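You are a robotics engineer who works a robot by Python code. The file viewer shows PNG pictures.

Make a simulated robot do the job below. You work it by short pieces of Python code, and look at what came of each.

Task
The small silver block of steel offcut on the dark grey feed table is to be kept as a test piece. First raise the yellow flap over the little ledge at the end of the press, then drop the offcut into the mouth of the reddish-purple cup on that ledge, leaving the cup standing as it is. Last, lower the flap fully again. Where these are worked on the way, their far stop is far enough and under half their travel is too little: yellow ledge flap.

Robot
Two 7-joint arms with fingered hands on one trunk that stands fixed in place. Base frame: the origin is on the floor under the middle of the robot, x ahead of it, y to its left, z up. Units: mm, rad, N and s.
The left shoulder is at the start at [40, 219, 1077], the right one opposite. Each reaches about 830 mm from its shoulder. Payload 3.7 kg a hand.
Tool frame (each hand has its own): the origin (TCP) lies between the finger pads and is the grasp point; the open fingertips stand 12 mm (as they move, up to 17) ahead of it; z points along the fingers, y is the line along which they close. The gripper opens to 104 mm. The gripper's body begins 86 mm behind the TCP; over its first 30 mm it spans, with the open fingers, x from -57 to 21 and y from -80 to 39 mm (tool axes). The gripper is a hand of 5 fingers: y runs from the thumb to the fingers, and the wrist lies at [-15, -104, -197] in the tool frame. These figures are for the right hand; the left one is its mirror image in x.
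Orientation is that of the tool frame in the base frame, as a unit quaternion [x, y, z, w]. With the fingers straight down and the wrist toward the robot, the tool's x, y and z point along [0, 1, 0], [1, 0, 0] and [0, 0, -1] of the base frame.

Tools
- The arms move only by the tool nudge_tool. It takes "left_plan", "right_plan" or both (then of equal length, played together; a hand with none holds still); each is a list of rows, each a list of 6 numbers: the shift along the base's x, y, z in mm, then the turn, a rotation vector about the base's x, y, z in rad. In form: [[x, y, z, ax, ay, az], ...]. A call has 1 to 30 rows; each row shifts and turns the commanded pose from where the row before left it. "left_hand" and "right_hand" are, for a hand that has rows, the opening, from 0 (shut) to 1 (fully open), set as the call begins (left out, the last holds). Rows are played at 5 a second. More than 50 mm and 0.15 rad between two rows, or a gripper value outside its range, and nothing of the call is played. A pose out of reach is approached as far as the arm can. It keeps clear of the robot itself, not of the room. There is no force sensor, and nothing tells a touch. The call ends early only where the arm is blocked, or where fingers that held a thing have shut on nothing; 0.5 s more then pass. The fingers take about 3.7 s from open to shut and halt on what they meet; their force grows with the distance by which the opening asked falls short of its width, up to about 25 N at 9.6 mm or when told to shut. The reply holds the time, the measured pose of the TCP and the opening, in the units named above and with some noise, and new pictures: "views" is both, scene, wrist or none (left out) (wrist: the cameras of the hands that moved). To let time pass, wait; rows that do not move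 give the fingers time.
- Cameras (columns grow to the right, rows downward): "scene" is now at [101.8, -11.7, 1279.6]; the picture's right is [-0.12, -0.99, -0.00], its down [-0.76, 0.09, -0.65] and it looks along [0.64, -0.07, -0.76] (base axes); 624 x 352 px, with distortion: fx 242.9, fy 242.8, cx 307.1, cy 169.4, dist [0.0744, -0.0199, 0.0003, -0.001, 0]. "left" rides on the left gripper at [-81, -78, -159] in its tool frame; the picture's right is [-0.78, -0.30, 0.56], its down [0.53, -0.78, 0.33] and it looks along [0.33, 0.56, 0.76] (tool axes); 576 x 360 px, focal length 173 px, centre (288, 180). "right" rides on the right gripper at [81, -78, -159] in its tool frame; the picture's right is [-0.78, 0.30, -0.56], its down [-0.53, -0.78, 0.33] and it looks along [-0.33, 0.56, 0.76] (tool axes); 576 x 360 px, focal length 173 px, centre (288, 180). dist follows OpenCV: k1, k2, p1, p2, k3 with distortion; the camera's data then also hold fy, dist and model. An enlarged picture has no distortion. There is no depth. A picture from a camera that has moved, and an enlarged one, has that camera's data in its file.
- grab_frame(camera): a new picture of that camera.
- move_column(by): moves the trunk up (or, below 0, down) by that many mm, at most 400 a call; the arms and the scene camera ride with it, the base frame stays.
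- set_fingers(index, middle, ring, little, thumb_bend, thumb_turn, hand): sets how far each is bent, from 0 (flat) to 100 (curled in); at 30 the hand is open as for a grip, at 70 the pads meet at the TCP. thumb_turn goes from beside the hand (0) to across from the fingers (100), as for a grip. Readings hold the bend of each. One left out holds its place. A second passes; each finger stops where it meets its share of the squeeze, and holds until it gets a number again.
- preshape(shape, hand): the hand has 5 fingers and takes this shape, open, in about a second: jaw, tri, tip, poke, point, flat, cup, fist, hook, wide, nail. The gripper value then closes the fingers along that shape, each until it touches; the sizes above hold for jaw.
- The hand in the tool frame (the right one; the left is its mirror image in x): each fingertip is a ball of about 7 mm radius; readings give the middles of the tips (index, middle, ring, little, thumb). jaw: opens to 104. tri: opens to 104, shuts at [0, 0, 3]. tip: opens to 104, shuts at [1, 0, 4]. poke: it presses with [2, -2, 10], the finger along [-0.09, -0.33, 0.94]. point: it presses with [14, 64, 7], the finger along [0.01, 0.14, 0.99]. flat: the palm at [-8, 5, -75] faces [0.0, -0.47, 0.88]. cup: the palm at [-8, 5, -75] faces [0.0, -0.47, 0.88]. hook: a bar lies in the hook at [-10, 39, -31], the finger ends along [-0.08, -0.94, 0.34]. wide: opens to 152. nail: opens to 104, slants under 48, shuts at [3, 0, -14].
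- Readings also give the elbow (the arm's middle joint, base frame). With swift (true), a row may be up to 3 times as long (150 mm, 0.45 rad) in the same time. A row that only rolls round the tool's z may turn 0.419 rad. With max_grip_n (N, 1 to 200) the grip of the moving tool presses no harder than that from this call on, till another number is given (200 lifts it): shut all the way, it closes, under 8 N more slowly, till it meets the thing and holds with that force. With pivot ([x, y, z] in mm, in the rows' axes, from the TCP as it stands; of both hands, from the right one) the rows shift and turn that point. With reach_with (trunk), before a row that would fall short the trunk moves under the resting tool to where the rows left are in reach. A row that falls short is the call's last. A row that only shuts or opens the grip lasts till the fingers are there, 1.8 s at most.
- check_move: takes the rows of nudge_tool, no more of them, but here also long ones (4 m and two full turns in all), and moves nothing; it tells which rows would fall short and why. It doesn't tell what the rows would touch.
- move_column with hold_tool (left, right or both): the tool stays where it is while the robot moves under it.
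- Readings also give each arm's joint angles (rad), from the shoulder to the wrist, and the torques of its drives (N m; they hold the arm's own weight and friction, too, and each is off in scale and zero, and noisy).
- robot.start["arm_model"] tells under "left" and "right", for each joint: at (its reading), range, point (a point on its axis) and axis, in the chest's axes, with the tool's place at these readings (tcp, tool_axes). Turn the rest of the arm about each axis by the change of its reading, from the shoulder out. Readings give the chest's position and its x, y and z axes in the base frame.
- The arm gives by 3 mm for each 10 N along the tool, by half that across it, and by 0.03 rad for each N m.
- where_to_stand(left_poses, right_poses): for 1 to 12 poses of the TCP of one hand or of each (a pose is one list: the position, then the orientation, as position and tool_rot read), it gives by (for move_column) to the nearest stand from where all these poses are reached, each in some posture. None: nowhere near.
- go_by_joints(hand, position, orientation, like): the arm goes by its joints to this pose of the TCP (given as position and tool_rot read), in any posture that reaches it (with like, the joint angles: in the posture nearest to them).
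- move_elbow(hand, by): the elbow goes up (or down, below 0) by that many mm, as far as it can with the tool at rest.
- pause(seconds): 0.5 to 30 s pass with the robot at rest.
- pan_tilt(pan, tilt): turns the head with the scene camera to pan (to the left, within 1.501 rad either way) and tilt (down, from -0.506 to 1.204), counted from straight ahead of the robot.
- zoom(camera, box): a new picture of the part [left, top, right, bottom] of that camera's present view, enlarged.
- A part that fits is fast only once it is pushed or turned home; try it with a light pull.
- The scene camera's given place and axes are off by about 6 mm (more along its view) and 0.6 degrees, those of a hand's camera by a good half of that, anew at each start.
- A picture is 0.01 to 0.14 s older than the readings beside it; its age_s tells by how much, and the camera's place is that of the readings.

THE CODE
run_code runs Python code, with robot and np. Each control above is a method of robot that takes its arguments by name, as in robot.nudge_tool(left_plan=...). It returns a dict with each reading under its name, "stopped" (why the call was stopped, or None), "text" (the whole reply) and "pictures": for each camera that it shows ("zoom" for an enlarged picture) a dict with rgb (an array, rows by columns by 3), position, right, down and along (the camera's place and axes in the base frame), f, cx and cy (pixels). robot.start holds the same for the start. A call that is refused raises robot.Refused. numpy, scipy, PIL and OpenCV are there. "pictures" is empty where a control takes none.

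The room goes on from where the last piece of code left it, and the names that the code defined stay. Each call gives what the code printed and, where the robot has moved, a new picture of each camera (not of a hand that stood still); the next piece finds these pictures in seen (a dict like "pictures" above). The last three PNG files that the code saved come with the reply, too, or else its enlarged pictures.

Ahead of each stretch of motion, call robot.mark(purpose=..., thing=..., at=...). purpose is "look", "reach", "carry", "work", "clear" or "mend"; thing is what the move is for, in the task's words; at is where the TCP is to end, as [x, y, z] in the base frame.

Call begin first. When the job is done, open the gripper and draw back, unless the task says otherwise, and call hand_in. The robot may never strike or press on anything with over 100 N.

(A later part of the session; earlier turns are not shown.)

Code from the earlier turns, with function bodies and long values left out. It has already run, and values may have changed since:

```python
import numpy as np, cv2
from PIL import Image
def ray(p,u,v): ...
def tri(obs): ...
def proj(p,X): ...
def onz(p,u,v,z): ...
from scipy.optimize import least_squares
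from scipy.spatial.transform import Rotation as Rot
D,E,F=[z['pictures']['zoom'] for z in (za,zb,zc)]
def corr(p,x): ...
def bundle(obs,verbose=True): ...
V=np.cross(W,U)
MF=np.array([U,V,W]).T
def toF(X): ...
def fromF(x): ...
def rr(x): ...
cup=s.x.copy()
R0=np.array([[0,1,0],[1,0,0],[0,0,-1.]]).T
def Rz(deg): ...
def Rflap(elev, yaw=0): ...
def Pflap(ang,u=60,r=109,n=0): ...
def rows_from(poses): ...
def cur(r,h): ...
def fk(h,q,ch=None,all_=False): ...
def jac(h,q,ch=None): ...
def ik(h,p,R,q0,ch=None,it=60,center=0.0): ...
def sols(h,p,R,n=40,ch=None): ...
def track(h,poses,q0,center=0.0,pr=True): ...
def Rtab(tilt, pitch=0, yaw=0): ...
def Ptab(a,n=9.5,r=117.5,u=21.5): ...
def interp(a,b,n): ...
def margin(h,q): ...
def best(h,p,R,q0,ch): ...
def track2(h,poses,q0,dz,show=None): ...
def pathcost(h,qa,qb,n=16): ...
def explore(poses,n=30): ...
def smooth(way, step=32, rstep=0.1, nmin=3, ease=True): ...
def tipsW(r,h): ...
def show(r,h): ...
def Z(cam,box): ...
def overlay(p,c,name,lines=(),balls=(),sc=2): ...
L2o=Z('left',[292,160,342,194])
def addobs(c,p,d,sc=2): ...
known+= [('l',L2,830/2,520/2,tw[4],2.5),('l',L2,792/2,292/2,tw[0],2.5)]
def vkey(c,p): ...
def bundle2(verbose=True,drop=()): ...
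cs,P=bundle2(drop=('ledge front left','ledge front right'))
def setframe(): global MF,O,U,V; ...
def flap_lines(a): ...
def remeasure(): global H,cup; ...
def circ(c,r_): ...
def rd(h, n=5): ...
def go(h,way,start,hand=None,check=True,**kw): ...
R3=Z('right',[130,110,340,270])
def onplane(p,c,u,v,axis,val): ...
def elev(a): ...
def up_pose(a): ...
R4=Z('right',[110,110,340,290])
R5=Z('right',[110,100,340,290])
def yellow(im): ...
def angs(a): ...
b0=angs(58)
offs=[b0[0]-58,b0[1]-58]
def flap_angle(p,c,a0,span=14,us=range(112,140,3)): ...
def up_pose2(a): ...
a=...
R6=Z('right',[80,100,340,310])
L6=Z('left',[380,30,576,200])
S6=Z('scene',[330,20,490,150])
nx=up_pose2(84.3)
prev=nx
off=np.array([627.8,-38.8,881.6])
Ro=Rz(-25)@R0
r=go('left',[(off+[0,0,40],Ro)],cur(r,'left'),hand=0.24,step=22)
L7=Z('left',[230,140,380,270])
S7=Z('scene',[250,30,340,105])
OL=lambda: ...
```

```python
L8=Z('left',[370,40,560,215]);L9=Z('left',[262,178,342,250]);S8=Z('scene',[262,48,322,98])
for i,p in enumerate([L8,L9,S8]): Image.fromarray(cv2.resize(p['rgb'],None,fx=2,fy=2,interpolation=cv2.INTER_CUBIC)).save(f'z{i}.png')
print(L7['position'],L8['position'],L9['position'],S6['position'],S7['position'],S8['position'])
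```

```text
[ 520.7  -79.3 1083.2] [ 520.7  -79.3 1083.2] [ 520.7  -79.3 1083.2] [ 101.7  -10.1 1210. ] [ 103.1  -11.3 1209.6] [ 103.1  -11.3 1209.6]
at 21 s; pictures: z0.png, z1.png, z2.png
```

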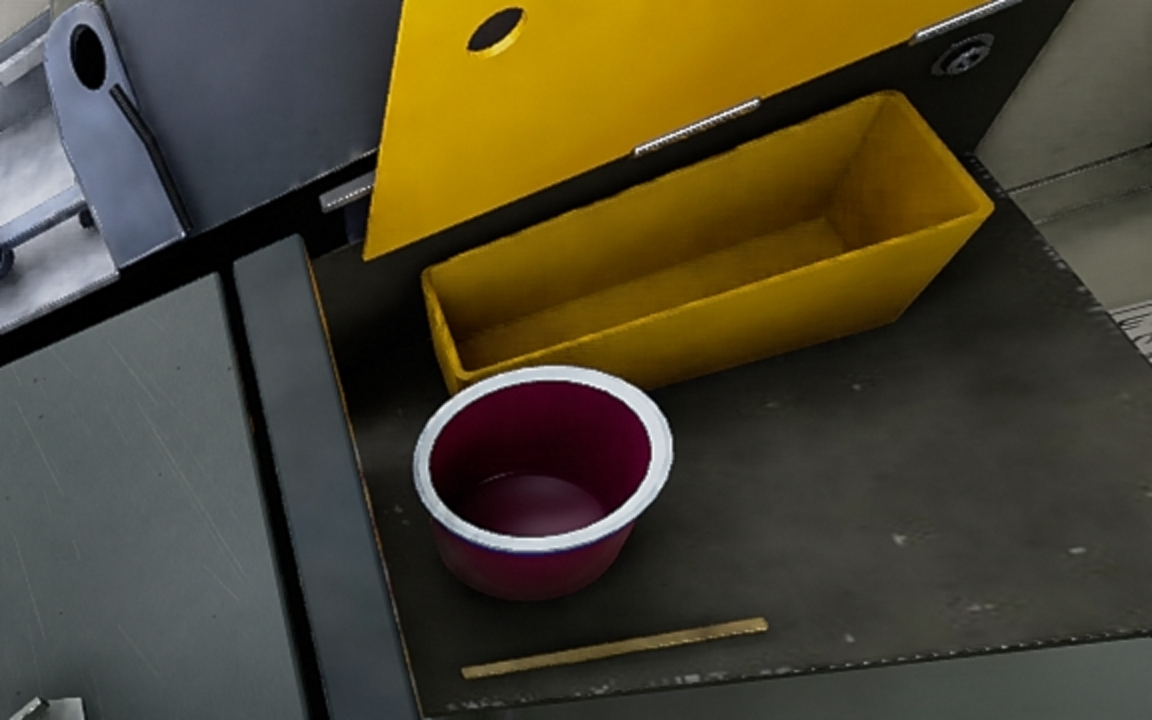

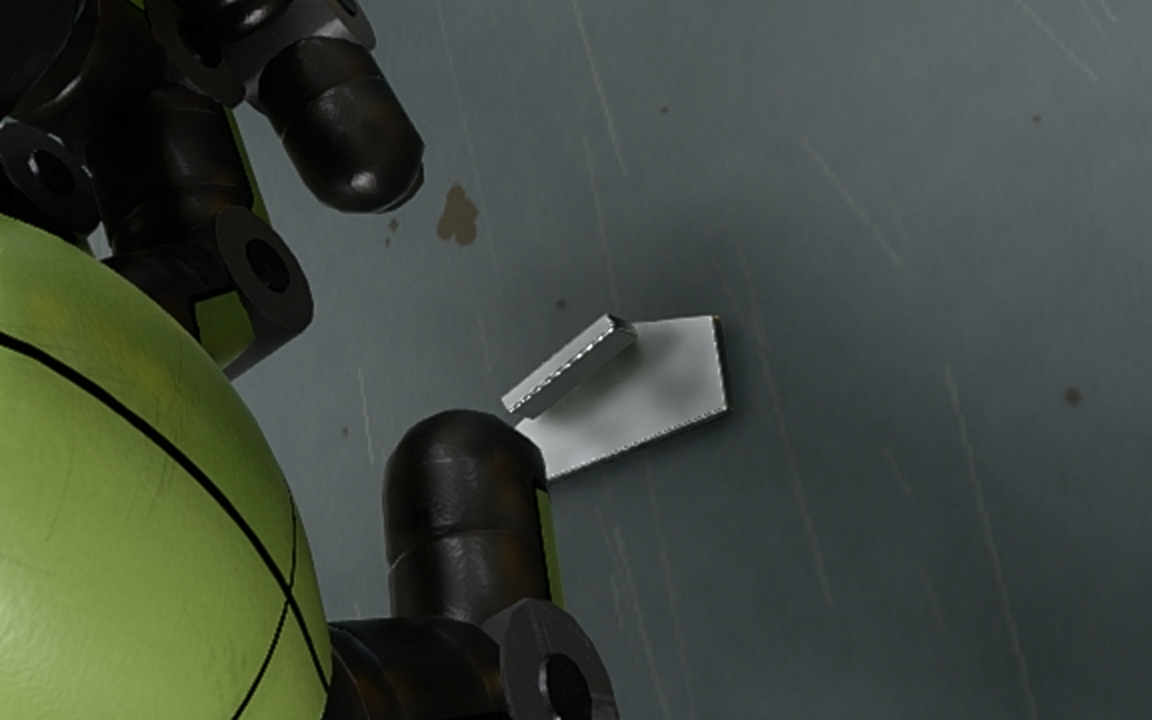

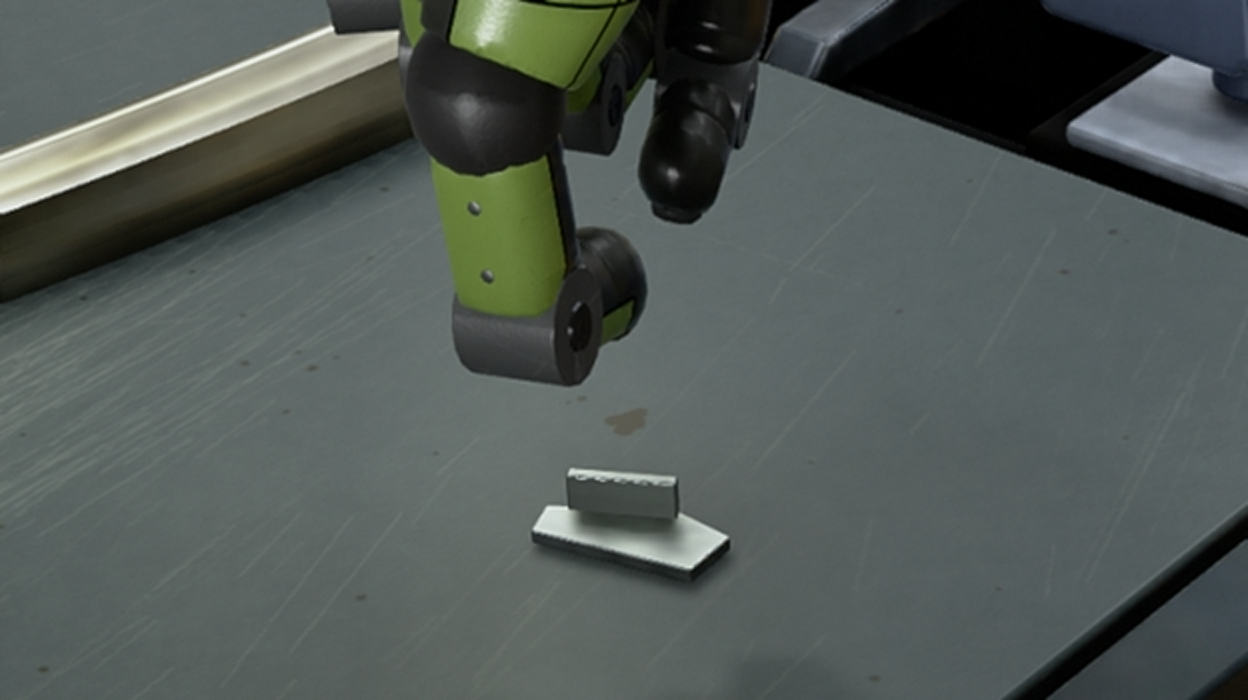

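```python
addobs('l',L9,{'o rf':(726,408),'o rb':(714,317),'rib l':(506,406),'rib r':(614,320),'stain':(458,217),'dot':(393,226),'dot2':(561,304),'dot3':(1073,397),'dot4':(664,110),'dot5':(345,431)})
addobs('s',S8,{'o lf':(532,531),'o lb':(547,507),'o rf':(692,571),'o rb':(729,537),'rib l':(568,471),'rib r':(677,480),'stain':(627,421),'dot':(581,399),'dot3':(874,678),'dot4':(810,461),'dot6':(361,597)})
addobs('l',L2o,{'dot2':(549,251),'dot3':(1080,553),'dot4':(768,59),'dot5':(232,313),'dot6':(257,695)})
addobs('l',E,{'dot2':(273,125),'dot3':(518,267),'dot4':(371,42),'dot5':(128,147),'dot6':(144,320)},1)
addobs('s',D,{'dot3':(461,275),'dot6':(141,220)},1)
addobs('r',F,{'dot2':(344,158),'dot6':(41,59)},1)
addobs('l',L8,{'stick l':(463,672),'stick r':(766,624),'tc':(217,272),'tf':(300,235),'bolt':(964,56),'binfr':(992,207),'binbl':(423,272)})
addobs('l',L6,{'stick l':(346,691),'tc':(289,367),'tf':(351,363),'bolt':(889,390),'binfr':(811,510),'binbl':(456,404)})
addobs('s',S6,{'stick l':(226,626),'stick r':(377,692),'tc':(320,270),'tf':(367,288),'bolt':(698,521),'binfr':(617,565),'binbl':(433,420)})
addobs('r',R6,{'stick r':(203,683),'tc':(238,96),'tf':(309,158),'binfr':(566,565),'binbl':(446,279)})
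addobs('r',R5,{'tc':(298,61),'tf':(363,115),'binfr':(592,568),'binbl':(441,285),'bolt':(689,495)})
addobs('r',R3,{'stick l':(18,299),'stick r':(346,525),'hole':(522,138),'flap back left':(541,43),'tab top l':(791,391)})
tw=tipsW(r,'left')
known+=[('l',L9,360/2,152/2,tw[0],1.0),('l',L9,465/2,487/2,tw[4],1.0),('s',S8,682/2,172/2,tw[0],1.5),('s',S8,604/2,274/2,tw[4],2.5)]
Pold=P
cs,P=bundle2(drop=('ledge front left','ledge front right'))
pp,RR=cur(r,'left')
for nm,a_,b_ in [('thumb joint',(568,688),(579,327)),('index nail',(408,197),(677,217)),('index ball',(360,152),(682,172)),('thumb ball',(465,487),(604,274)),('mid dip',(267,265),(614,105))]:
    X,e_=tri([(corr(L9,cs['l']),a_[0]/2,a_[1]/2),(corr(S8,cs['s']),b_[0]/2,b_[1]/2)]);print(nm,X,((X-pp)@RR).round(1),e_)
overlay(L9,'l','z0.png',OL(),tipsW(r,'left'));overlay(S8,'s','z1.png',OL(),tipsW(r,'left'))
print(pp,fk('left',r['left_joint angles'],(np.array(r['chest position']),np.array(r['chest axes']).T))[0],Rot.from_matrix(RR@Ro.T).as_rotvec())
```

```text
cost 50.06309713126303
s [ -2.4   5.8 -10.1] [-0.0097  0.0009  0.0068]
l [-0.7 -0.6 -1.7] [-0.005  -0.0017  0.0002]
r [0.3 0.  7.6] [ 0.0008 -0.0009 -0.0058]
s [0. 0. 0.] [-0.0002  0.      0.0004]
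l [0.  0.1 0.2] [-0.0006 -0.0007 -0.    ]
r [-0.  -0.1  0.1] [ 0.0005 -0.0009 -0.0002]
r [0.  0.1 0. ] [-0.0005  0.001  -0.0008]
l [-0.3  0.6 -0.5] [-0.0023 -0.0004 -0.0002]
r [0.  0.2 0.3] [-0.0003  0.0006 -0.0011]
l [ 0.2 -0.7  0.3] [0.0016 0.0008 0.0003]
s [-0.1  0.1 -0.1] [-0.0006  0.      0.0002]
r [ 0.  -0.1 -0.1] [ 0.0005 -0.0003 -0.0002]
r [-0.  -0.1 -0.2] [ 0.     -0.0006  0.0008]
flap back left [ 661.4 -244.1  837.1] [171.5   1.3   0.2]
flap back right [ 541.1 -365.7  836.2] [ 0.4  0.6 -0.8]
flap front right [ 450.9 -276.8  835.5] [ -0.4 127.2  -1.4]
flap front left [ 559.7 -176.1  837.4] [147.7 121.3   0.4]
hole [ 583.2 -220.1  836.8] [133.2  73.5  -0.2]
stick l [ 563.6 -138.3  764.5] [177.3 145.2 -72.5]
stick r [ 507.9 -198.7  765.7] [ 95.2 142.  -71.2]
hinge1 l [ 607.5 -298.9  837.1] [94.6  0.7  0.1]
hinge2 r [ 544.  -361.1  837.9] [5.7 1.7 0.9]
tab top l [ 481.9 -251.7  854.2] [ 39.3 122.9  17.2]
tab top r [ 458.4 -276.3  853.5] [  5.2 122.2  16.5]
o lf [630.3 -20.4 883.4] [307.8 181.3  46.4]
o lb [637.1 -23.6 883.7] [310.4 174.2  46.7]
o rf [614.4 -45.9 883.7] [278.6 174.5  46.8]
o rb [623.4 -53.6 883.8] [279.5 162.7  46.8]
rib l [636.4 -27.7 890.4] [307.  171.8  53.4]
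rib r [630.7 -45.6 891. ] [290.3 163.2  54. ]
stain [666.9 -39.9 881.1] [319.9 141.6  44.1]
dot [675.6 -32.3 881.1] [331.4 140.8  44.1]
dot2 [643.5 -40.9 882.1] [302.7 157.4  45.2]
dot3 [582.7 -72.9 881.6] [237.1 177.9  44.7]
dot4 [648.9 -70.6 881.5] [285.4 132.7  44.6]
dot5 [660.1  -5.7 882. ] [339.3 170.5  45.1]
dot6 [617.2   9.3 881.5] [319.6 211.5  44.6]
tc [ 679.9 -198.5  880.4] [216.8  20.3  43.5]
tf [ 660.9 -217.1  881.6] [190.2  20.7  44.7]
bolt [ 554.6 -358.   812.6] [ 15.4  -3.6 -24.4]
binfr [ 527.5 -308.5  814.9] [ 31.3  50.5 -22.1]
binbl [ 650.1 -258.2  812.7] [153.5  -0.7 -24.3]
thumb joint [580.7 -28.5 947.1] [ -9.7 -44.3 -22.9] [0.2, 0.2]
index nail [634.6 -47.6 935.1] [ -4.4  12.7 -11. ] [0.3, 0.3]
index ball [639.7 -48.9 940. ] [ -3.4  17.8 -15.9] [0.5, 0.5]
thumb ball [602.  -33.4 944. ] [ -5.2 -22.9 -19.8] [0.7, 0.7]
mid dip [626.4 -38.  957.8] [  0.9   1.1 -33.7] [0.3, 0.3]
[624.9 -38.3 924.1] [624.75310172 -37.36899273 925.38362806] [0.00061183 0.00275977 0.00328692]
at 21 s; pictures: z0.png, z1.png
```

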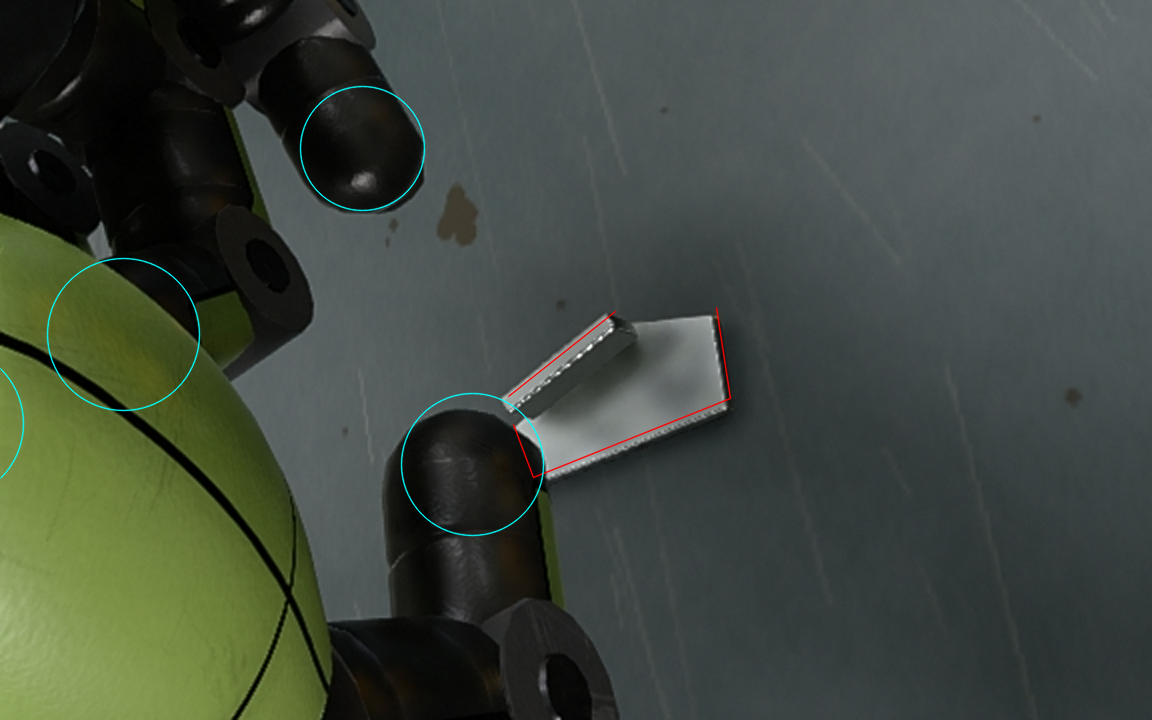

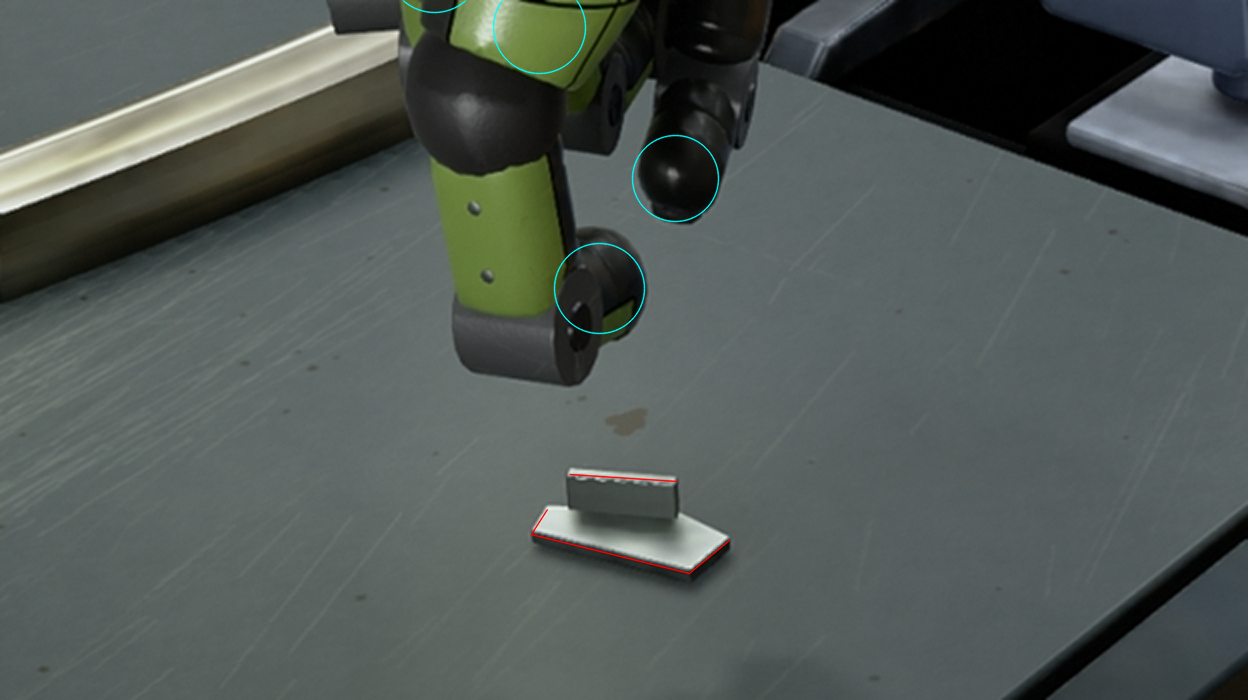

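```python
p0,R_=cur(r,'left')
tau0=np.array(r['left_joint torques'])
rows=[[1.2,1.0,-8,0,0,0],[1.5,1.3,-14,0,0,0],[0.9,0.8,-13,0,0,0],[0,0,-8,0,0,0],[0,0,-4.5,0,0,0],[0,0,-2.5,0,0,0]]
r=robot.nudge_tool(left_plan=rows)
show(r,'left')
L10=Z('left',[240,160,340,250]);S10=Z('scene',[262,60,322,104])
overlay(L10,'l','z0.png',OL(),tipsW(r,'left'));overlay(S10,'s','z1.png',OL(),tipsW(r,'left'))
```

```text
t 22.4 stopped None 
 tcp [629.5 -35.5 873.5] [296.6 171.2  36.5] w 26.4 bend [71.0, 93.0, 95.0, 96.0, 50.0, 100.0] 
 q [1.696, 0.157, -1.562, 1.101, -1.812, 1.096, -2.555] 
 tau [12.55, -0.44, 4.18, -0.28, -0.42, -0.49, -0.1] elbow [356.4, 250.5, 1048.0] 
 tips [[-1.9, 19.8, -13.5], [9.8, -4.6, -46.6], [24.7, -7.5, -55.0], [36.2, -9.4, -61.0], [-3.4, -19.4, -15.1]] 
 tipsF [[301.7, 151.9, 50.0], [304.4, 178.7, 83.1], [317.4, 186.6, 91.5], [327.5, 192.3, 97.5], [286.8, 188.2, 51.7]] chest [2.5, -1.7, 1006.4]
at 22 s; pictures: scene, left, z0.png, z1.png
```

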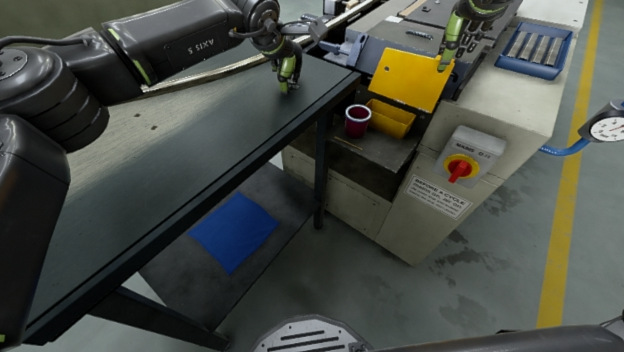

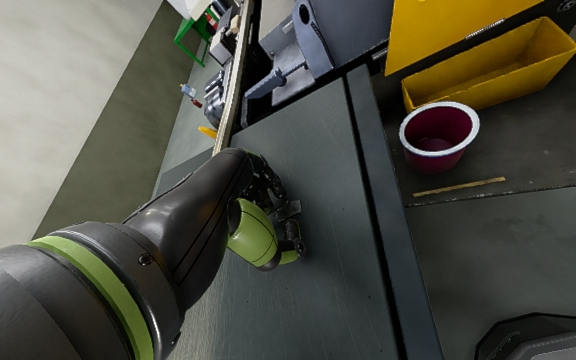

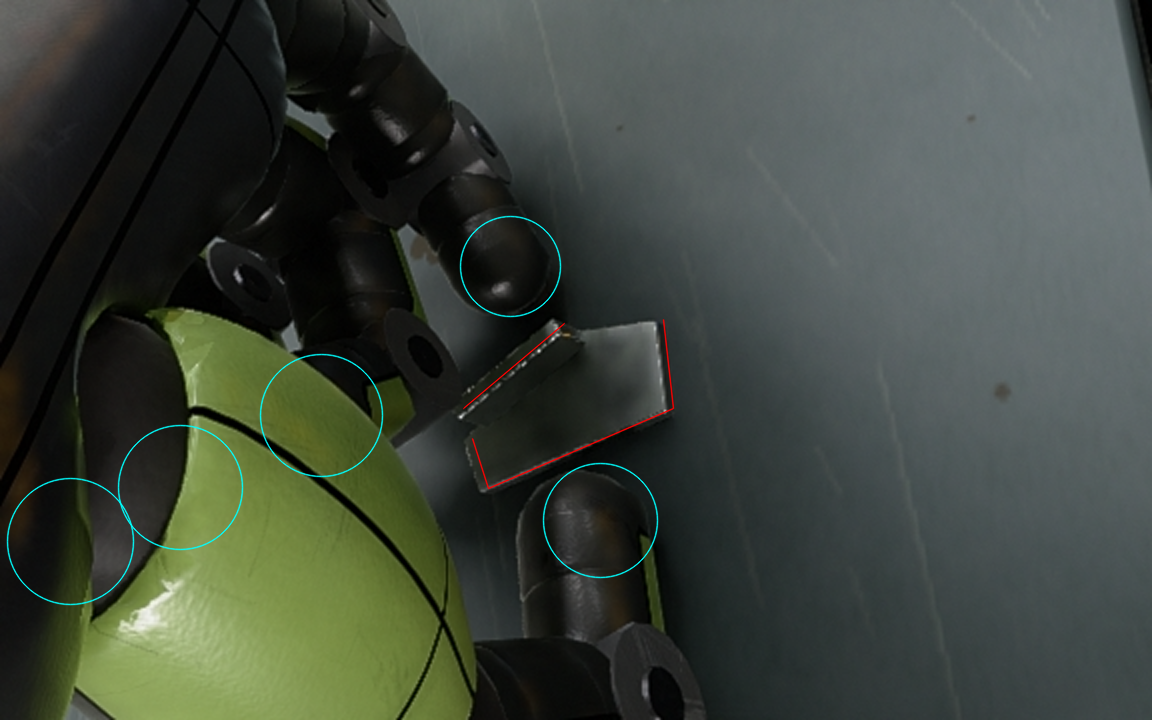

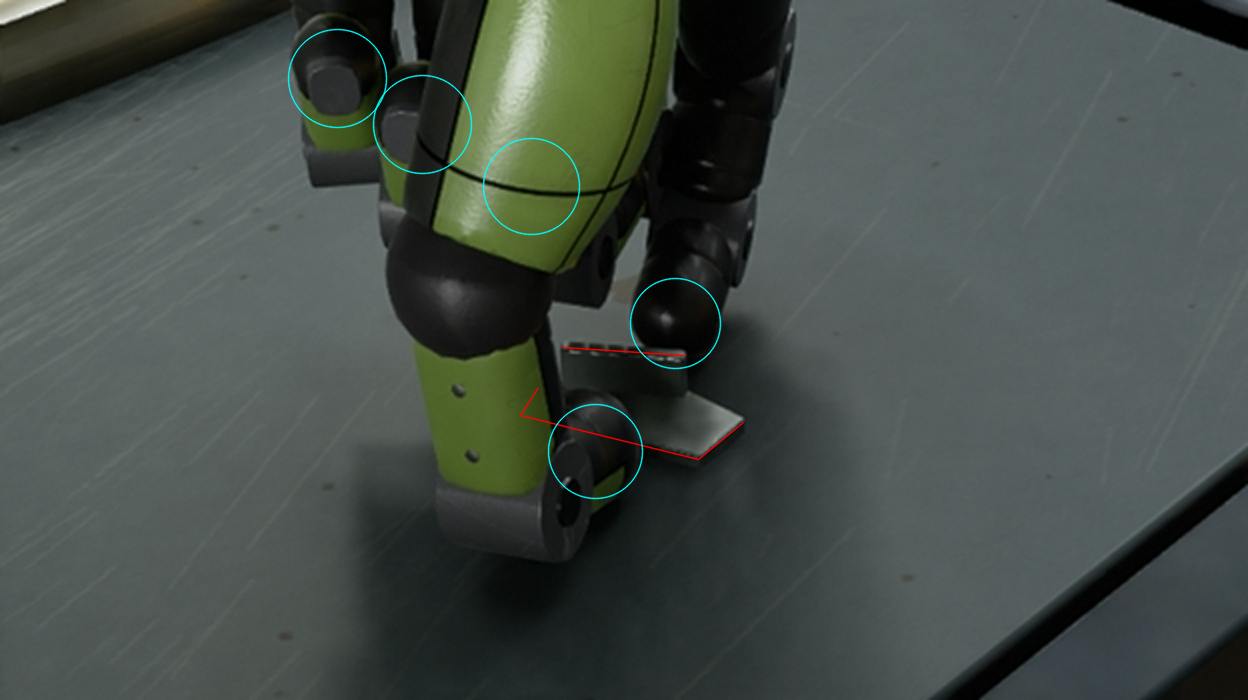

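```python
def force(r,h,tau0):
    ch=(np.array(r['chest position']),np.array(r['chest axes']).T)
    J=jac(h,r[h+'_joint angles'],ch)[0][:3]/1000
    w=1/np.array([.6,.7,.3,.3,.1,.1,.1])
    return -np.linalg.lstsq(J.T*w[:,None],(np.array(r[h+'_joint torques'])-tau0)*w,rcond=None)[0].round(1)
print('so far',force(r,'left',tau0))
tau1=np.array(r['left_joint torques']);tip1=np.array(r['left_fingertips'])
for i in range(3):
    r=robot.nudge_tool(left_plan=[[0,0,-2.0 if i==0 else -1.5,0,0,0]])
    f=force(r,'left',tau1);dt=np.array(r['left_fingertips'])-tip1
    print(r['left_position'],f,r['left_joint torques'],dt[[0,4]].round(1).tolist())
    if f[2]>2.0 or np.abs(dt[[0,4]]).max()>1.2: break
L10=Z('left',[240,160,340,250]);S10=Z('scene',[262,60,322,104])
for p in (L10,S10): p['rgb']=(255*(p['rgb']/255.)**0.6).astype(np.uint8)
overlay(L10,'l','z0.png',OL(),tipsW(r,'left')[[0,4]]);overlay(S10,'s','z1.png',OL(),tipsW(r,'left')[[0,4]])
```

```text
so far [-0.5  0.5  0.4]
[630.5, -36.7, 873.0] [ 0.3 -0.4  0.7] [12.08, 0.83, 3.8, 0.2, -0.43, -0.35, -0.05] [[0.0, 0.0, 0.0], [0.0, 0.0, 0.0]]
[630.2, -36.3, 872.9] [ 0.7 -0.6  2.4] [11.09, -0.11, 3.15, 0.34, -0.38, -0.08, -0.07] [[-0.7, 0.4, -0.7], [0.0, 0.0, 0.0]]
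at 23 s; pictures: scene, z0.png, z1.png
```

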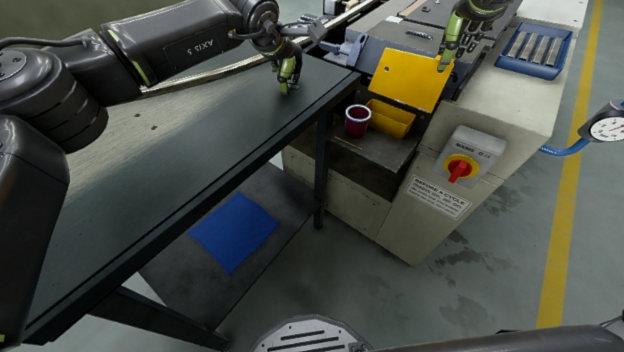

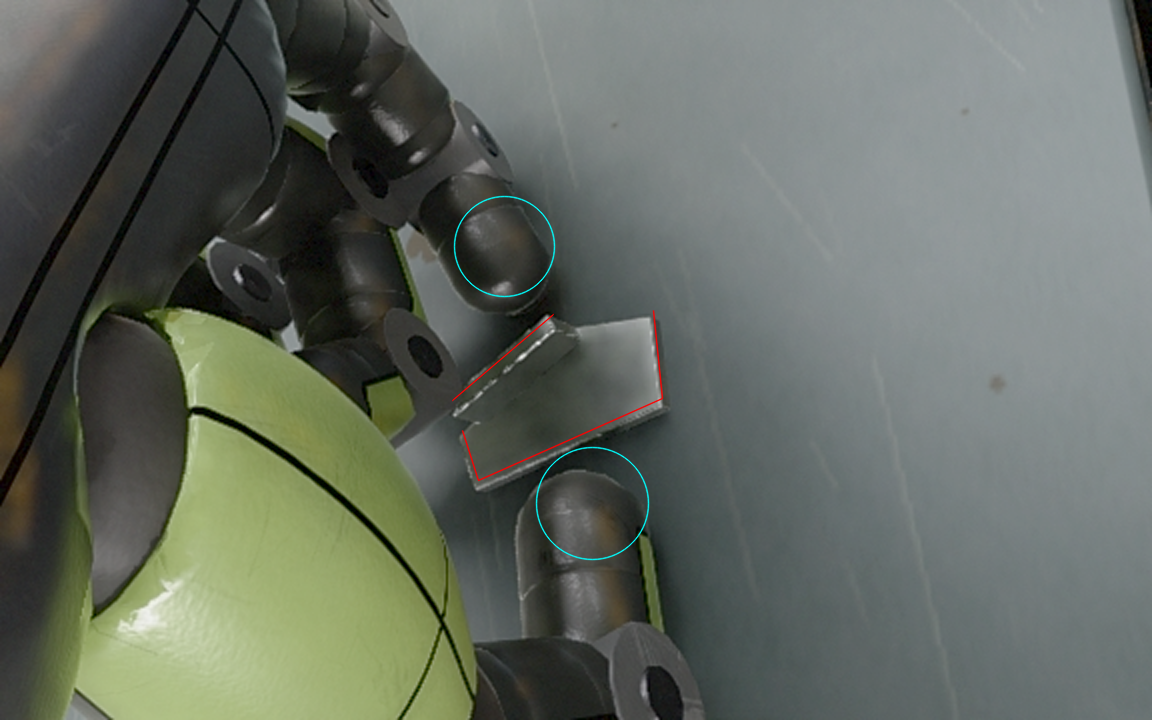

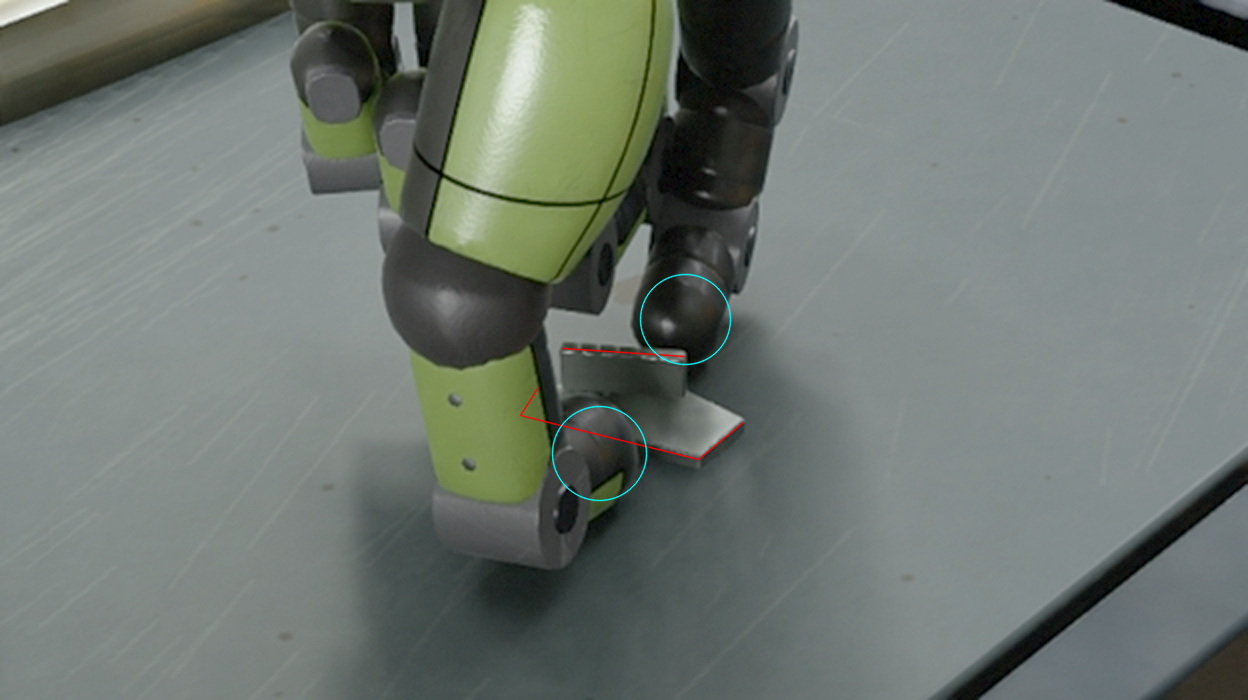

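```python
r=robot.nudge_tool(left_plan=[[0,0,0,0,0,0]],left_hand=0.0,max_grip_n=5)
show(r,'left');print(r['text'][:300])
def look(g=0.6):
    global L11,S11
    L11=Z('left',[240,160,340,250]);S11=Z('scene',[255,45,330,104])
    for i,p in enumerate((L11,S11)):
        Image.fromarray(cv2.resize((255*(p['rgb']/255.)**g).astype(np.uint8),None,fx=2,fy=2,interpolation=cv2.INTER_CUBIC)).save(f'z{i}.png')
look()
```

```text
t 24.9 stopped None 
 tcp [630.1 -36.3 872.9] [296.5 170.2  35.9] w 10.2 bend [74.0, 95.0, 97.0, 99.0, 50.0, 100.0] 
 q [1.693, 0.162, -1.564, 1.108, -1.817, 1.089, -2.553] 
 tau [11.43, -0.73, 3.4, 0.14, -0.19, -0.07, -0.09] elbow [352.7, 250.4, 1047.2] 
 tips [[-4.1, 10.7, -13.8], [8.8, -4.1, -51.1], [25.0, -7.9, -59.1], [35.7, -8.5, -64.7], [-2.8, -14.0, -15.2]] 
 tipsF [[296.3, 158.7, 49.7], [303.4, 177.1, 87.0], [317.3, 186.2, 95.0], [327.1, 190.5, 100.6], [289.1, 182.4, 51.1]] chest [1.6, -1.1, 1006.6]
t: 24.9
left_position: [630.1, -36.3, 872.9]
left_tool_rot: [0.843, 0.537, 0.0, 0.001]
left_width: 10.2
left_shape: nail
left_bend: [74.0, 95.0, 97.0, 99.0, 50.0, 100.0]
left_fingertips: [[-4.1, 10.7, -13.8], [8.8, -4.1, -51.1], [25.0, -7.9, -59.1], [35.7, -8.5, -64.7], [-2.8, -14.0, -15.2]]
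left_jo
at 25 s; pictures: scene, left, z0.png, z1.png
```

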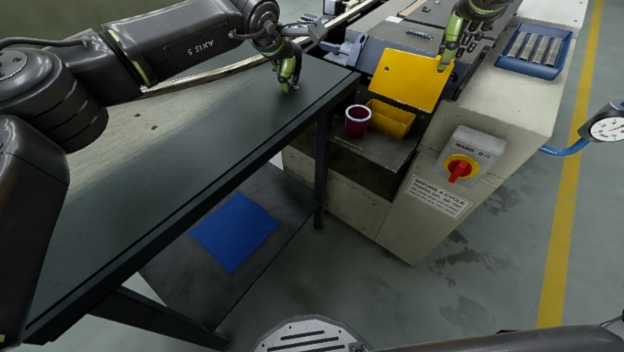

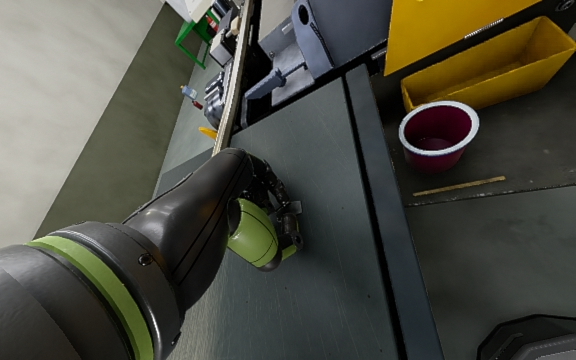

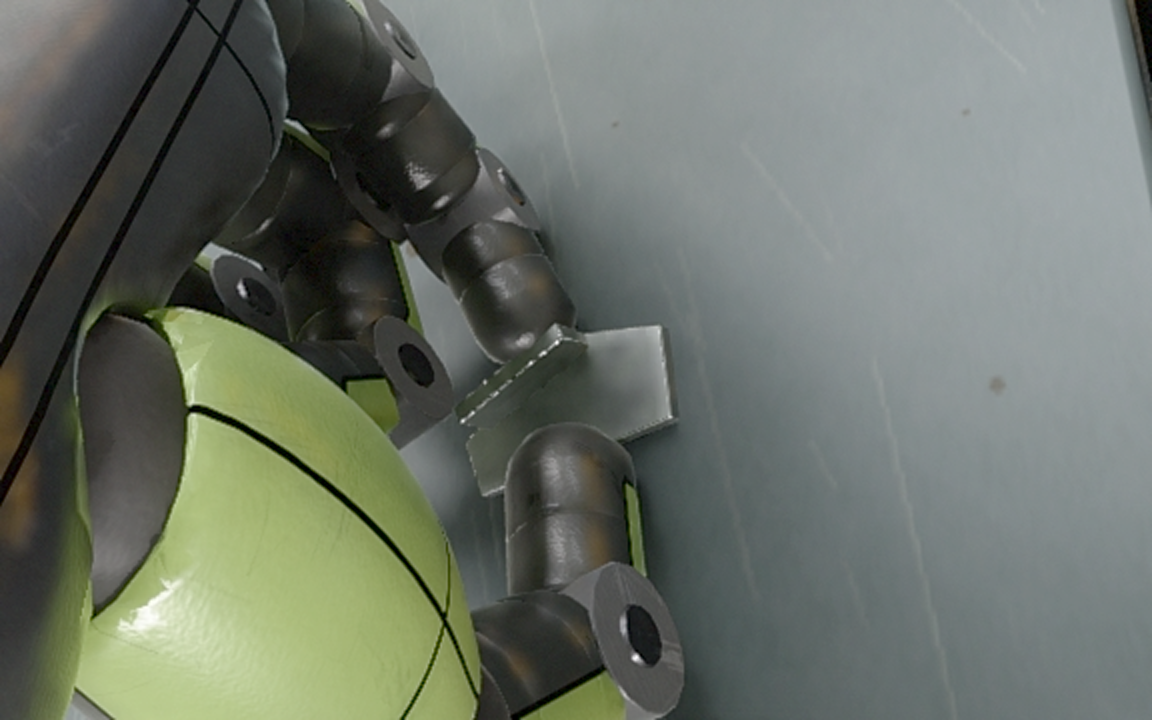

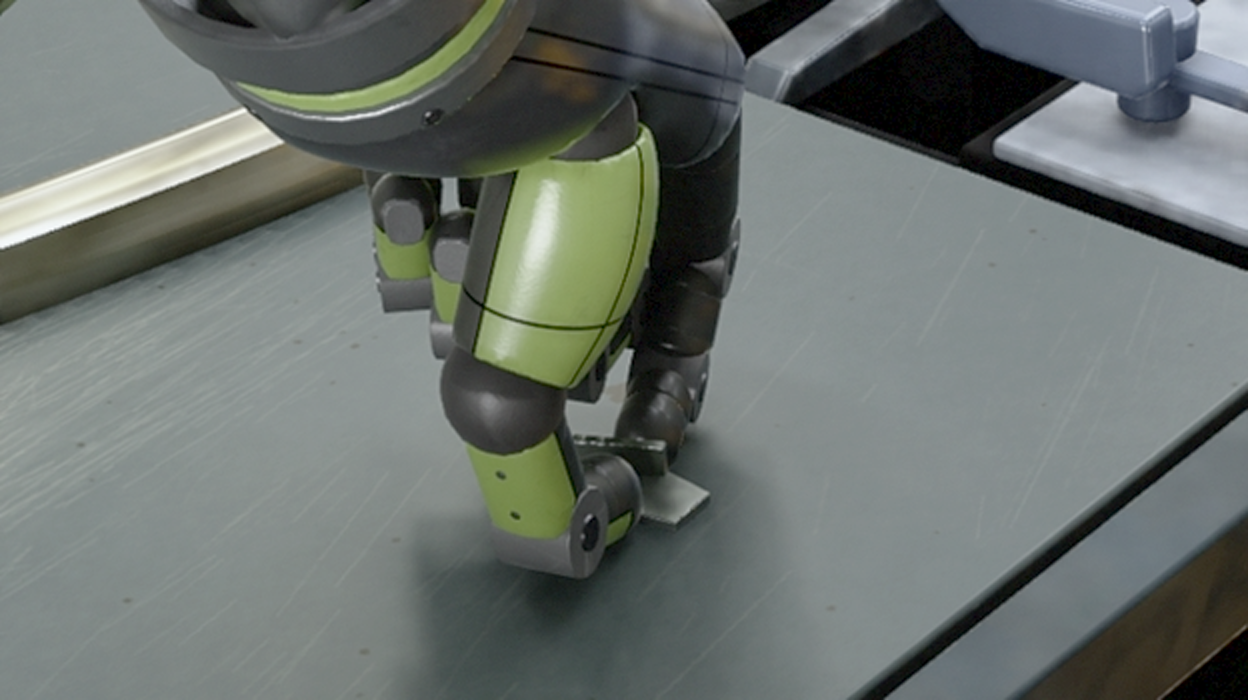

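```python
robot.mark(purpose='carry',thing='steel offcut',at=[577,-197,840])
r=robot.nudge_tool(left_plan=[[0,0,5,0,0,0],[0,0,8,0,0,0],[0,0,8,0,0,0],[0,0,8,0,0,0]])
show(r,'left');look()
```

```text
t 26.2 stopped None 
 tcp [629.  -35.  899.4] [296.6 171.9  62.4] w 9.6 bend [74.0, 98.0, 99.0, 100.0, 50.0, 100.0] 
 q [1.735, 0.152, -1.541, 1.084, -1.782, 1.129, -2.583] 
 tau [12.66, 0.08, 4.37, -0.38, -0.39, -0.39, -0.07] elbow [354.0, 248.9, 1061.0] 
 tips [[-2.7, 11.1, -13.8], [9.4, -3.1, -53.9], [25.8, -6.3, -60.8], [37.2, -7.0, -67.2], [-2.8, -14.0, -15.2]] 
 tipsF [[297.9, 160.5, 76.2], [304.4, 178.0, 116.3], [318.7, 186.6, 123.2], [329.2, 191.2, 129.6], [289.2, 184.1, 77.6]] chest [2.0, -1.3, 1006.5]
at 26 s; pictures: scene, left, z0.png, z1.png
```

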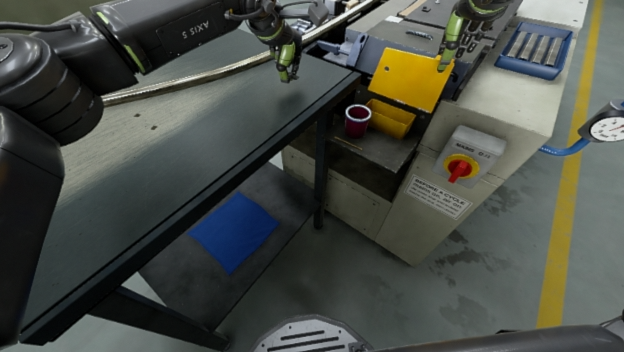

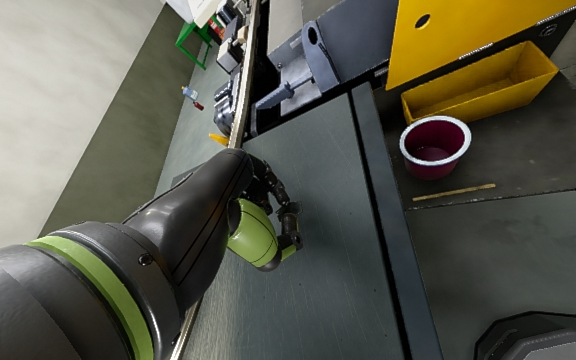

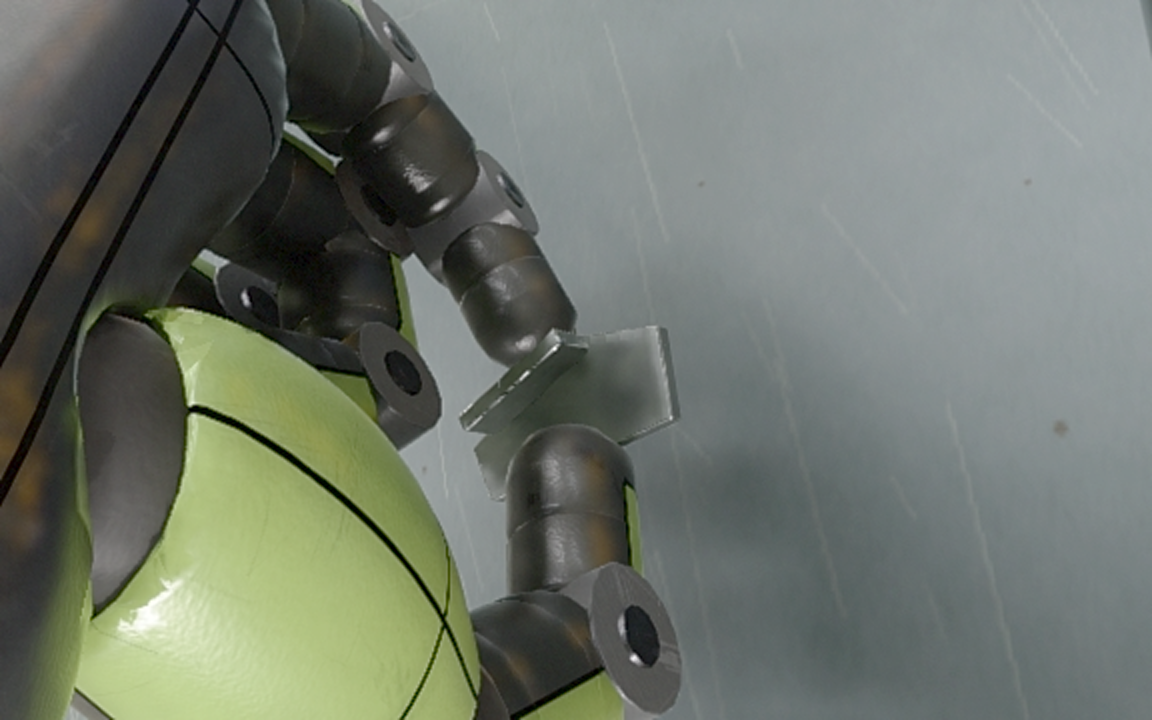

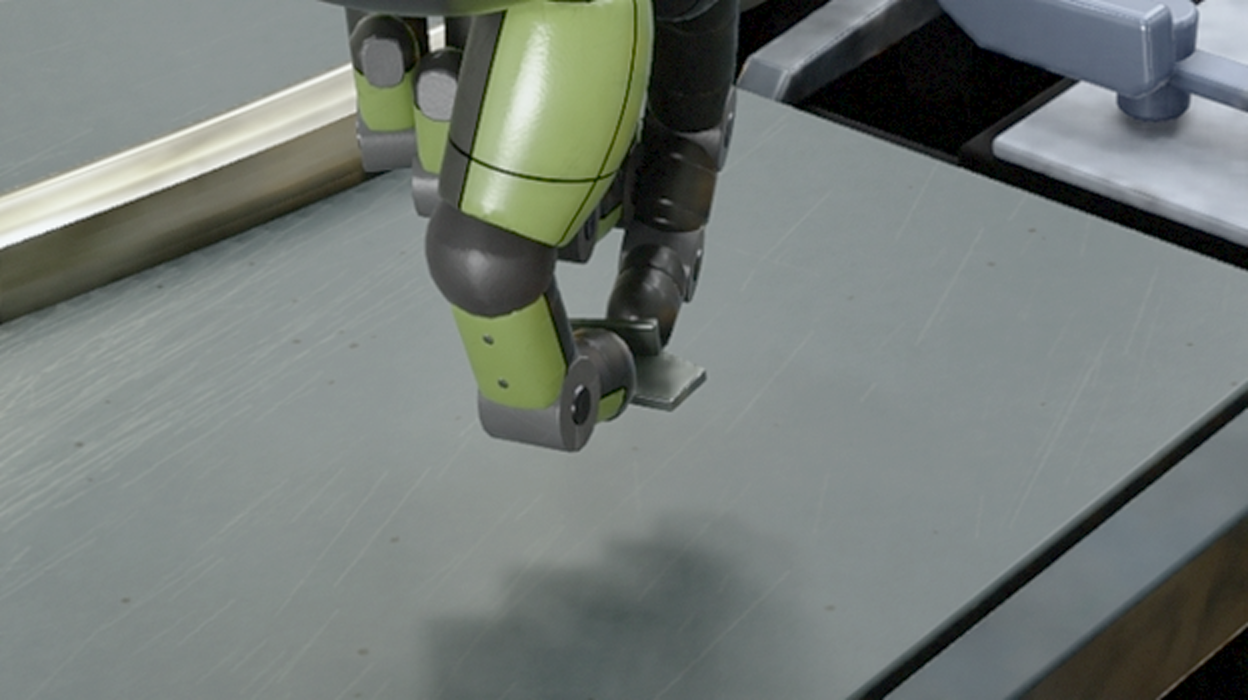

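```python
def rimpts(p,c):
    pc_=corr(p,cs[c]);im=p['rgb'].astype(float);m=(im.min(2)>130)&(np.ptp(im,axis=2)<45)
    out=[]
    for t in np.linspace(0,2*np.pi,36,endpoint=False):
        q=np.array([proj(pc_,cup[:3]+rad*np.array([np.cos(t),np.sin(t),0])) for rad in np.arange(22,38,0.2)]);qi=q.astype(int)
        if qi.min()<0 or qi[:,0].max()>=m.shape[1] or qi[:,1].max()>=m.shape[0]: continue
        s=m[qi[:,1],qi[:,0]]
        if 10<s.sum()<50: out.append(tuple(q[s].mean(0)))
    return pc_,out
H,rim=zip(*[rimpts(p,c) for p,c in [(L8,'l'),(L6,'l'),(R6,'r'),(R5,'r'),(S6,'s'),(R4,'r')]])
s=least_squares(rr,cup);cup=s.x;print([len(x) for x in rim],cup.round(1),toF(cup[:3]),np.std(s.fun))
pp,RR=cur(r,'left')
for nm,a_,b_ in [('rf',(675,417),(671,404)),('rb',(660,327),(705,371)),('ribr',(560,335),(655,324))]:
    X,e_=tri([(corr(L11,cs['l']),a_[0]/2,a_[1]/2),(corr(S11,cs['s']),b_[0]/2,b_[1]/2)]);print(nm,X,((X-pp)@RR).round(1),e_)
OC=np.array([-5,-2,-11.])
def cup_pose(yaw,roll,h):
    R=Rot.from_rotvec(-V*np.radians(roll)).as_matrix()@Rz(yaw)@R0
    return cup[:3]+[0,0,h]-R@OC,R
handpts=np.array([[50,35,-40],[48,5,-42],[34,35,-30],[34,5,-30],[58,41,-70],[58,0,-80],[8,-45,-14],[15,-104,-197],[-81,-78,-159]])
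for yaw,roll in [(-35,8),(-35,15),(-42,15),(-30,15)]:
    a_,b_=cup_pose(yaw,roll,70),cup_pose(yaw,roll,20)
    print(yaw,roll,robot.check_move(left_plan=rows_from([(pp,RR),a_,b_]))['text'].split('\n')[0][:200])
    print('  ',toF(b_[0]+handpts@b_[1].T).round().tolist())
    track2('left',[a_,b_],r['left_joint angles'],-70)
```

```text
[36, 36, 36, 36, 36, 25] [ 576.6 -197.   828.3   29.4] [144.9  94.5  -8.7] 0.6639152139080242
rf [611.3 -46.3 910.4] [-17.7 -11.3 -11. ] [0.0, 0.0]
rb [620.  -53.8 911.7] [-20.8  -0.2 -12.3] [0.0, 0.0]
ribr [627.8 -45.2 917.5] [ -9.8   3.2 -18.1] [0.2, 0.2]
-35 8 every row is in reach
   [[201.0, 68.0, 48.0], [194.0, 97.0, 50.0], [187.0, 65.0, 36.0], [182.0, 94.0, 36.0], [206.0, 63.0, 79.0], [197.0, 103.0, 88.0], [150.0, 139.0, 15.0], [121.0, 198.0, 196.0], [37.0, 156.0, 146.0]]
   0 [ 1.76 -0.29 -1.62  0.8  -1.82  1.1  -2.61] err 0.01 m 0.11 elb [ 333.  110. 1063.] wr [ 486. -140. 1083.]
   1 [ 1.66 -0.27 -1.63  0.84 -1.92  1.05 -2.56] err 0.01 m 0.13 elb [ 339.  114. 1032.] wr [ 486. -140. 1033.]
-35 15 every row is in reach
   [[196.0, 68.0, 55.0], [188.0, 97.0, 55.0], [183.0, 65.0, 41.0], [178.0, 94.0, 40.0], [197.0, 63.0, 86.0], [187.0, 103.0, 94.0], [149.0, 139.0, 16.0], [99.0, 198.0, 192.0], [22.0, 156.0, 132.0]]
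   0 [ 1.76 -0.32 -1.62  0.82 -1.94  1.14 -2.58] err 0.01 m 0.09 elb [ 330.  101. 1062.] wr [ 470. -156. 1079.]
   1 [ 1.65 -0.3  -1.63  0.86 -2.05  1.11 -2.53] err 0.01 m 0.1 elb [ 336.  105. 1031.] wr [ 470. -156. 1029.]
-42 15 every row is in reach
   [[192.0, 60.0, 54.0], [188.0, 90.0, 55.0], [179.0, 60.0, 40.0], [178.0, 90.0, 40.0], [192.0, 55.0, 85.0], [188.0, 96.0, 94.0], [154.0, 138.0, 17.0], [111.0, 197.0, 195.0], [30.0, 166.0, 134.0]]
   0 [ 1.78 -0.31 -1.66  0.8  -1.81  1.08 -2.74] err 0.02 m 0.09 elb [ 330.  104. 1068.] wr [ 479. -148. 1082.]
   1 [ 1.68 -0.29 -1.68  0.84 -1.92  1.03 -2.68] err 0.01 m 0.11 elb [ 336.  108. 1038.] wr [ 479. -148. 1032.]
-30 15 every row is in reach
   [[198.0, 73.0, 56.0], [188.0, 101.0, 55.0], [186.0, 69.0, 42.0], [178.0, 98.0, 40.0], [199.0, 69.0, 87.0], [186.0, 109.0, 94.0], [146.0, 139.0, 15.0], [90.0, 198.0, 189.0], [17.0, 148.0, 130.0]]
   0 [ 1.75 -0.33 -1.61  0.83 -2.01  1.18 -2.48] err 0.01 m 0.07 elb [ 329.   98. 1060.] wr [ 464. -162. 1076.]
   1 [ 1.64 -0.32 -1.62  0.87 -2.12  1.15 -2.42] err 0.01 m 0.08 elb [ 334.  101. 1028.] wr [ 464. -162. 1026.]
at 26 s; pictures: scene
```

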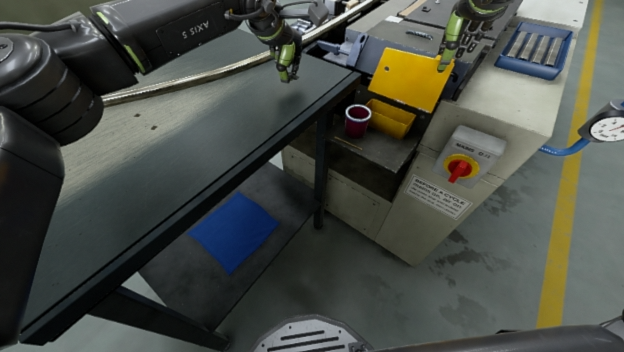

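```python
OC=np.array([-4,-3,-12.5])
tg=cup_pose(-40,15,46)
robot.mark(purpose='carry',thing='steel offcut',at=cup_pose(-40,15,18)[0].round().tolist())
mid=interp((pp,RR),tg,10)
r=go('left',[(fromF([205,124,60]),mid[5][1]),(fromF([163,100,50]),mid[8][1]),tg],(pp,RR),step=20)
show(r,'left');print('target',tg[0])
def look2():
    global L12,S12,R12
    L12=Z('left',[225,150,375,275]);S12=Z('scene',[315,55,410,145]);R12=Z('right',[20,140,190,290])
    pp,RR=cur(r,'left');oc=pp+RR@OC
    for i,(p,c) in enumerate(((L12,'l'),(S12,'s'),(R12,'r'))):
        p=dict(p);p['rgb']=(255*(p['rgb']/255.)**0.65).astype(np.uint8)
        overlay(p,c,f'z{i}.png',[circ(cup,cup[3]),[oc,np.r_[oc[:2],cup[2]]],circ(cup,1.5)])
    print('offcut - cup',(oc-cup[:3]).round(1))
look2()
```

```text
t 29.1 stopped None 
 tcp [ 584.9 -194.1  862.5] [152.8  90.7  25.5] w 9.6 bend [74.0, 98.0, 99.0, 100.0, 50.0, 100.0] 
 q [1.728, -0.293, -1.656, 0.846, -1.906, 1.072, -2.66] 
 tau [11.81, 1.61, 3.1, -0.71, -0.61, -0.46, 0.12] elbow [334.9, 107.3, 1053.3] 
 tips [[-2.7, 11.1, -13.8], [9.4, -3.1, -53.9], [25.8, -6.3, -60.8], [37.2, -7.0, -67.2], [-2.8, -14.0, -15.2]] 
 tipsF [[147.5, 79.5, 38.4], [147.6, 94.6, 79.9], [161.4, 99.1, 90.8], [170.6, 100.7, 99.9], [145.1, 104.5, 39.2]] chest [0.5, -2.7, 1007.3]
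target [ 583.69516998 -193.72297823  863.31859149]
offcut - cup [ 1.2 -0.3 45.2]
at 29 s; pictures: scene, left, z0.png, z1.png, z2.png
```

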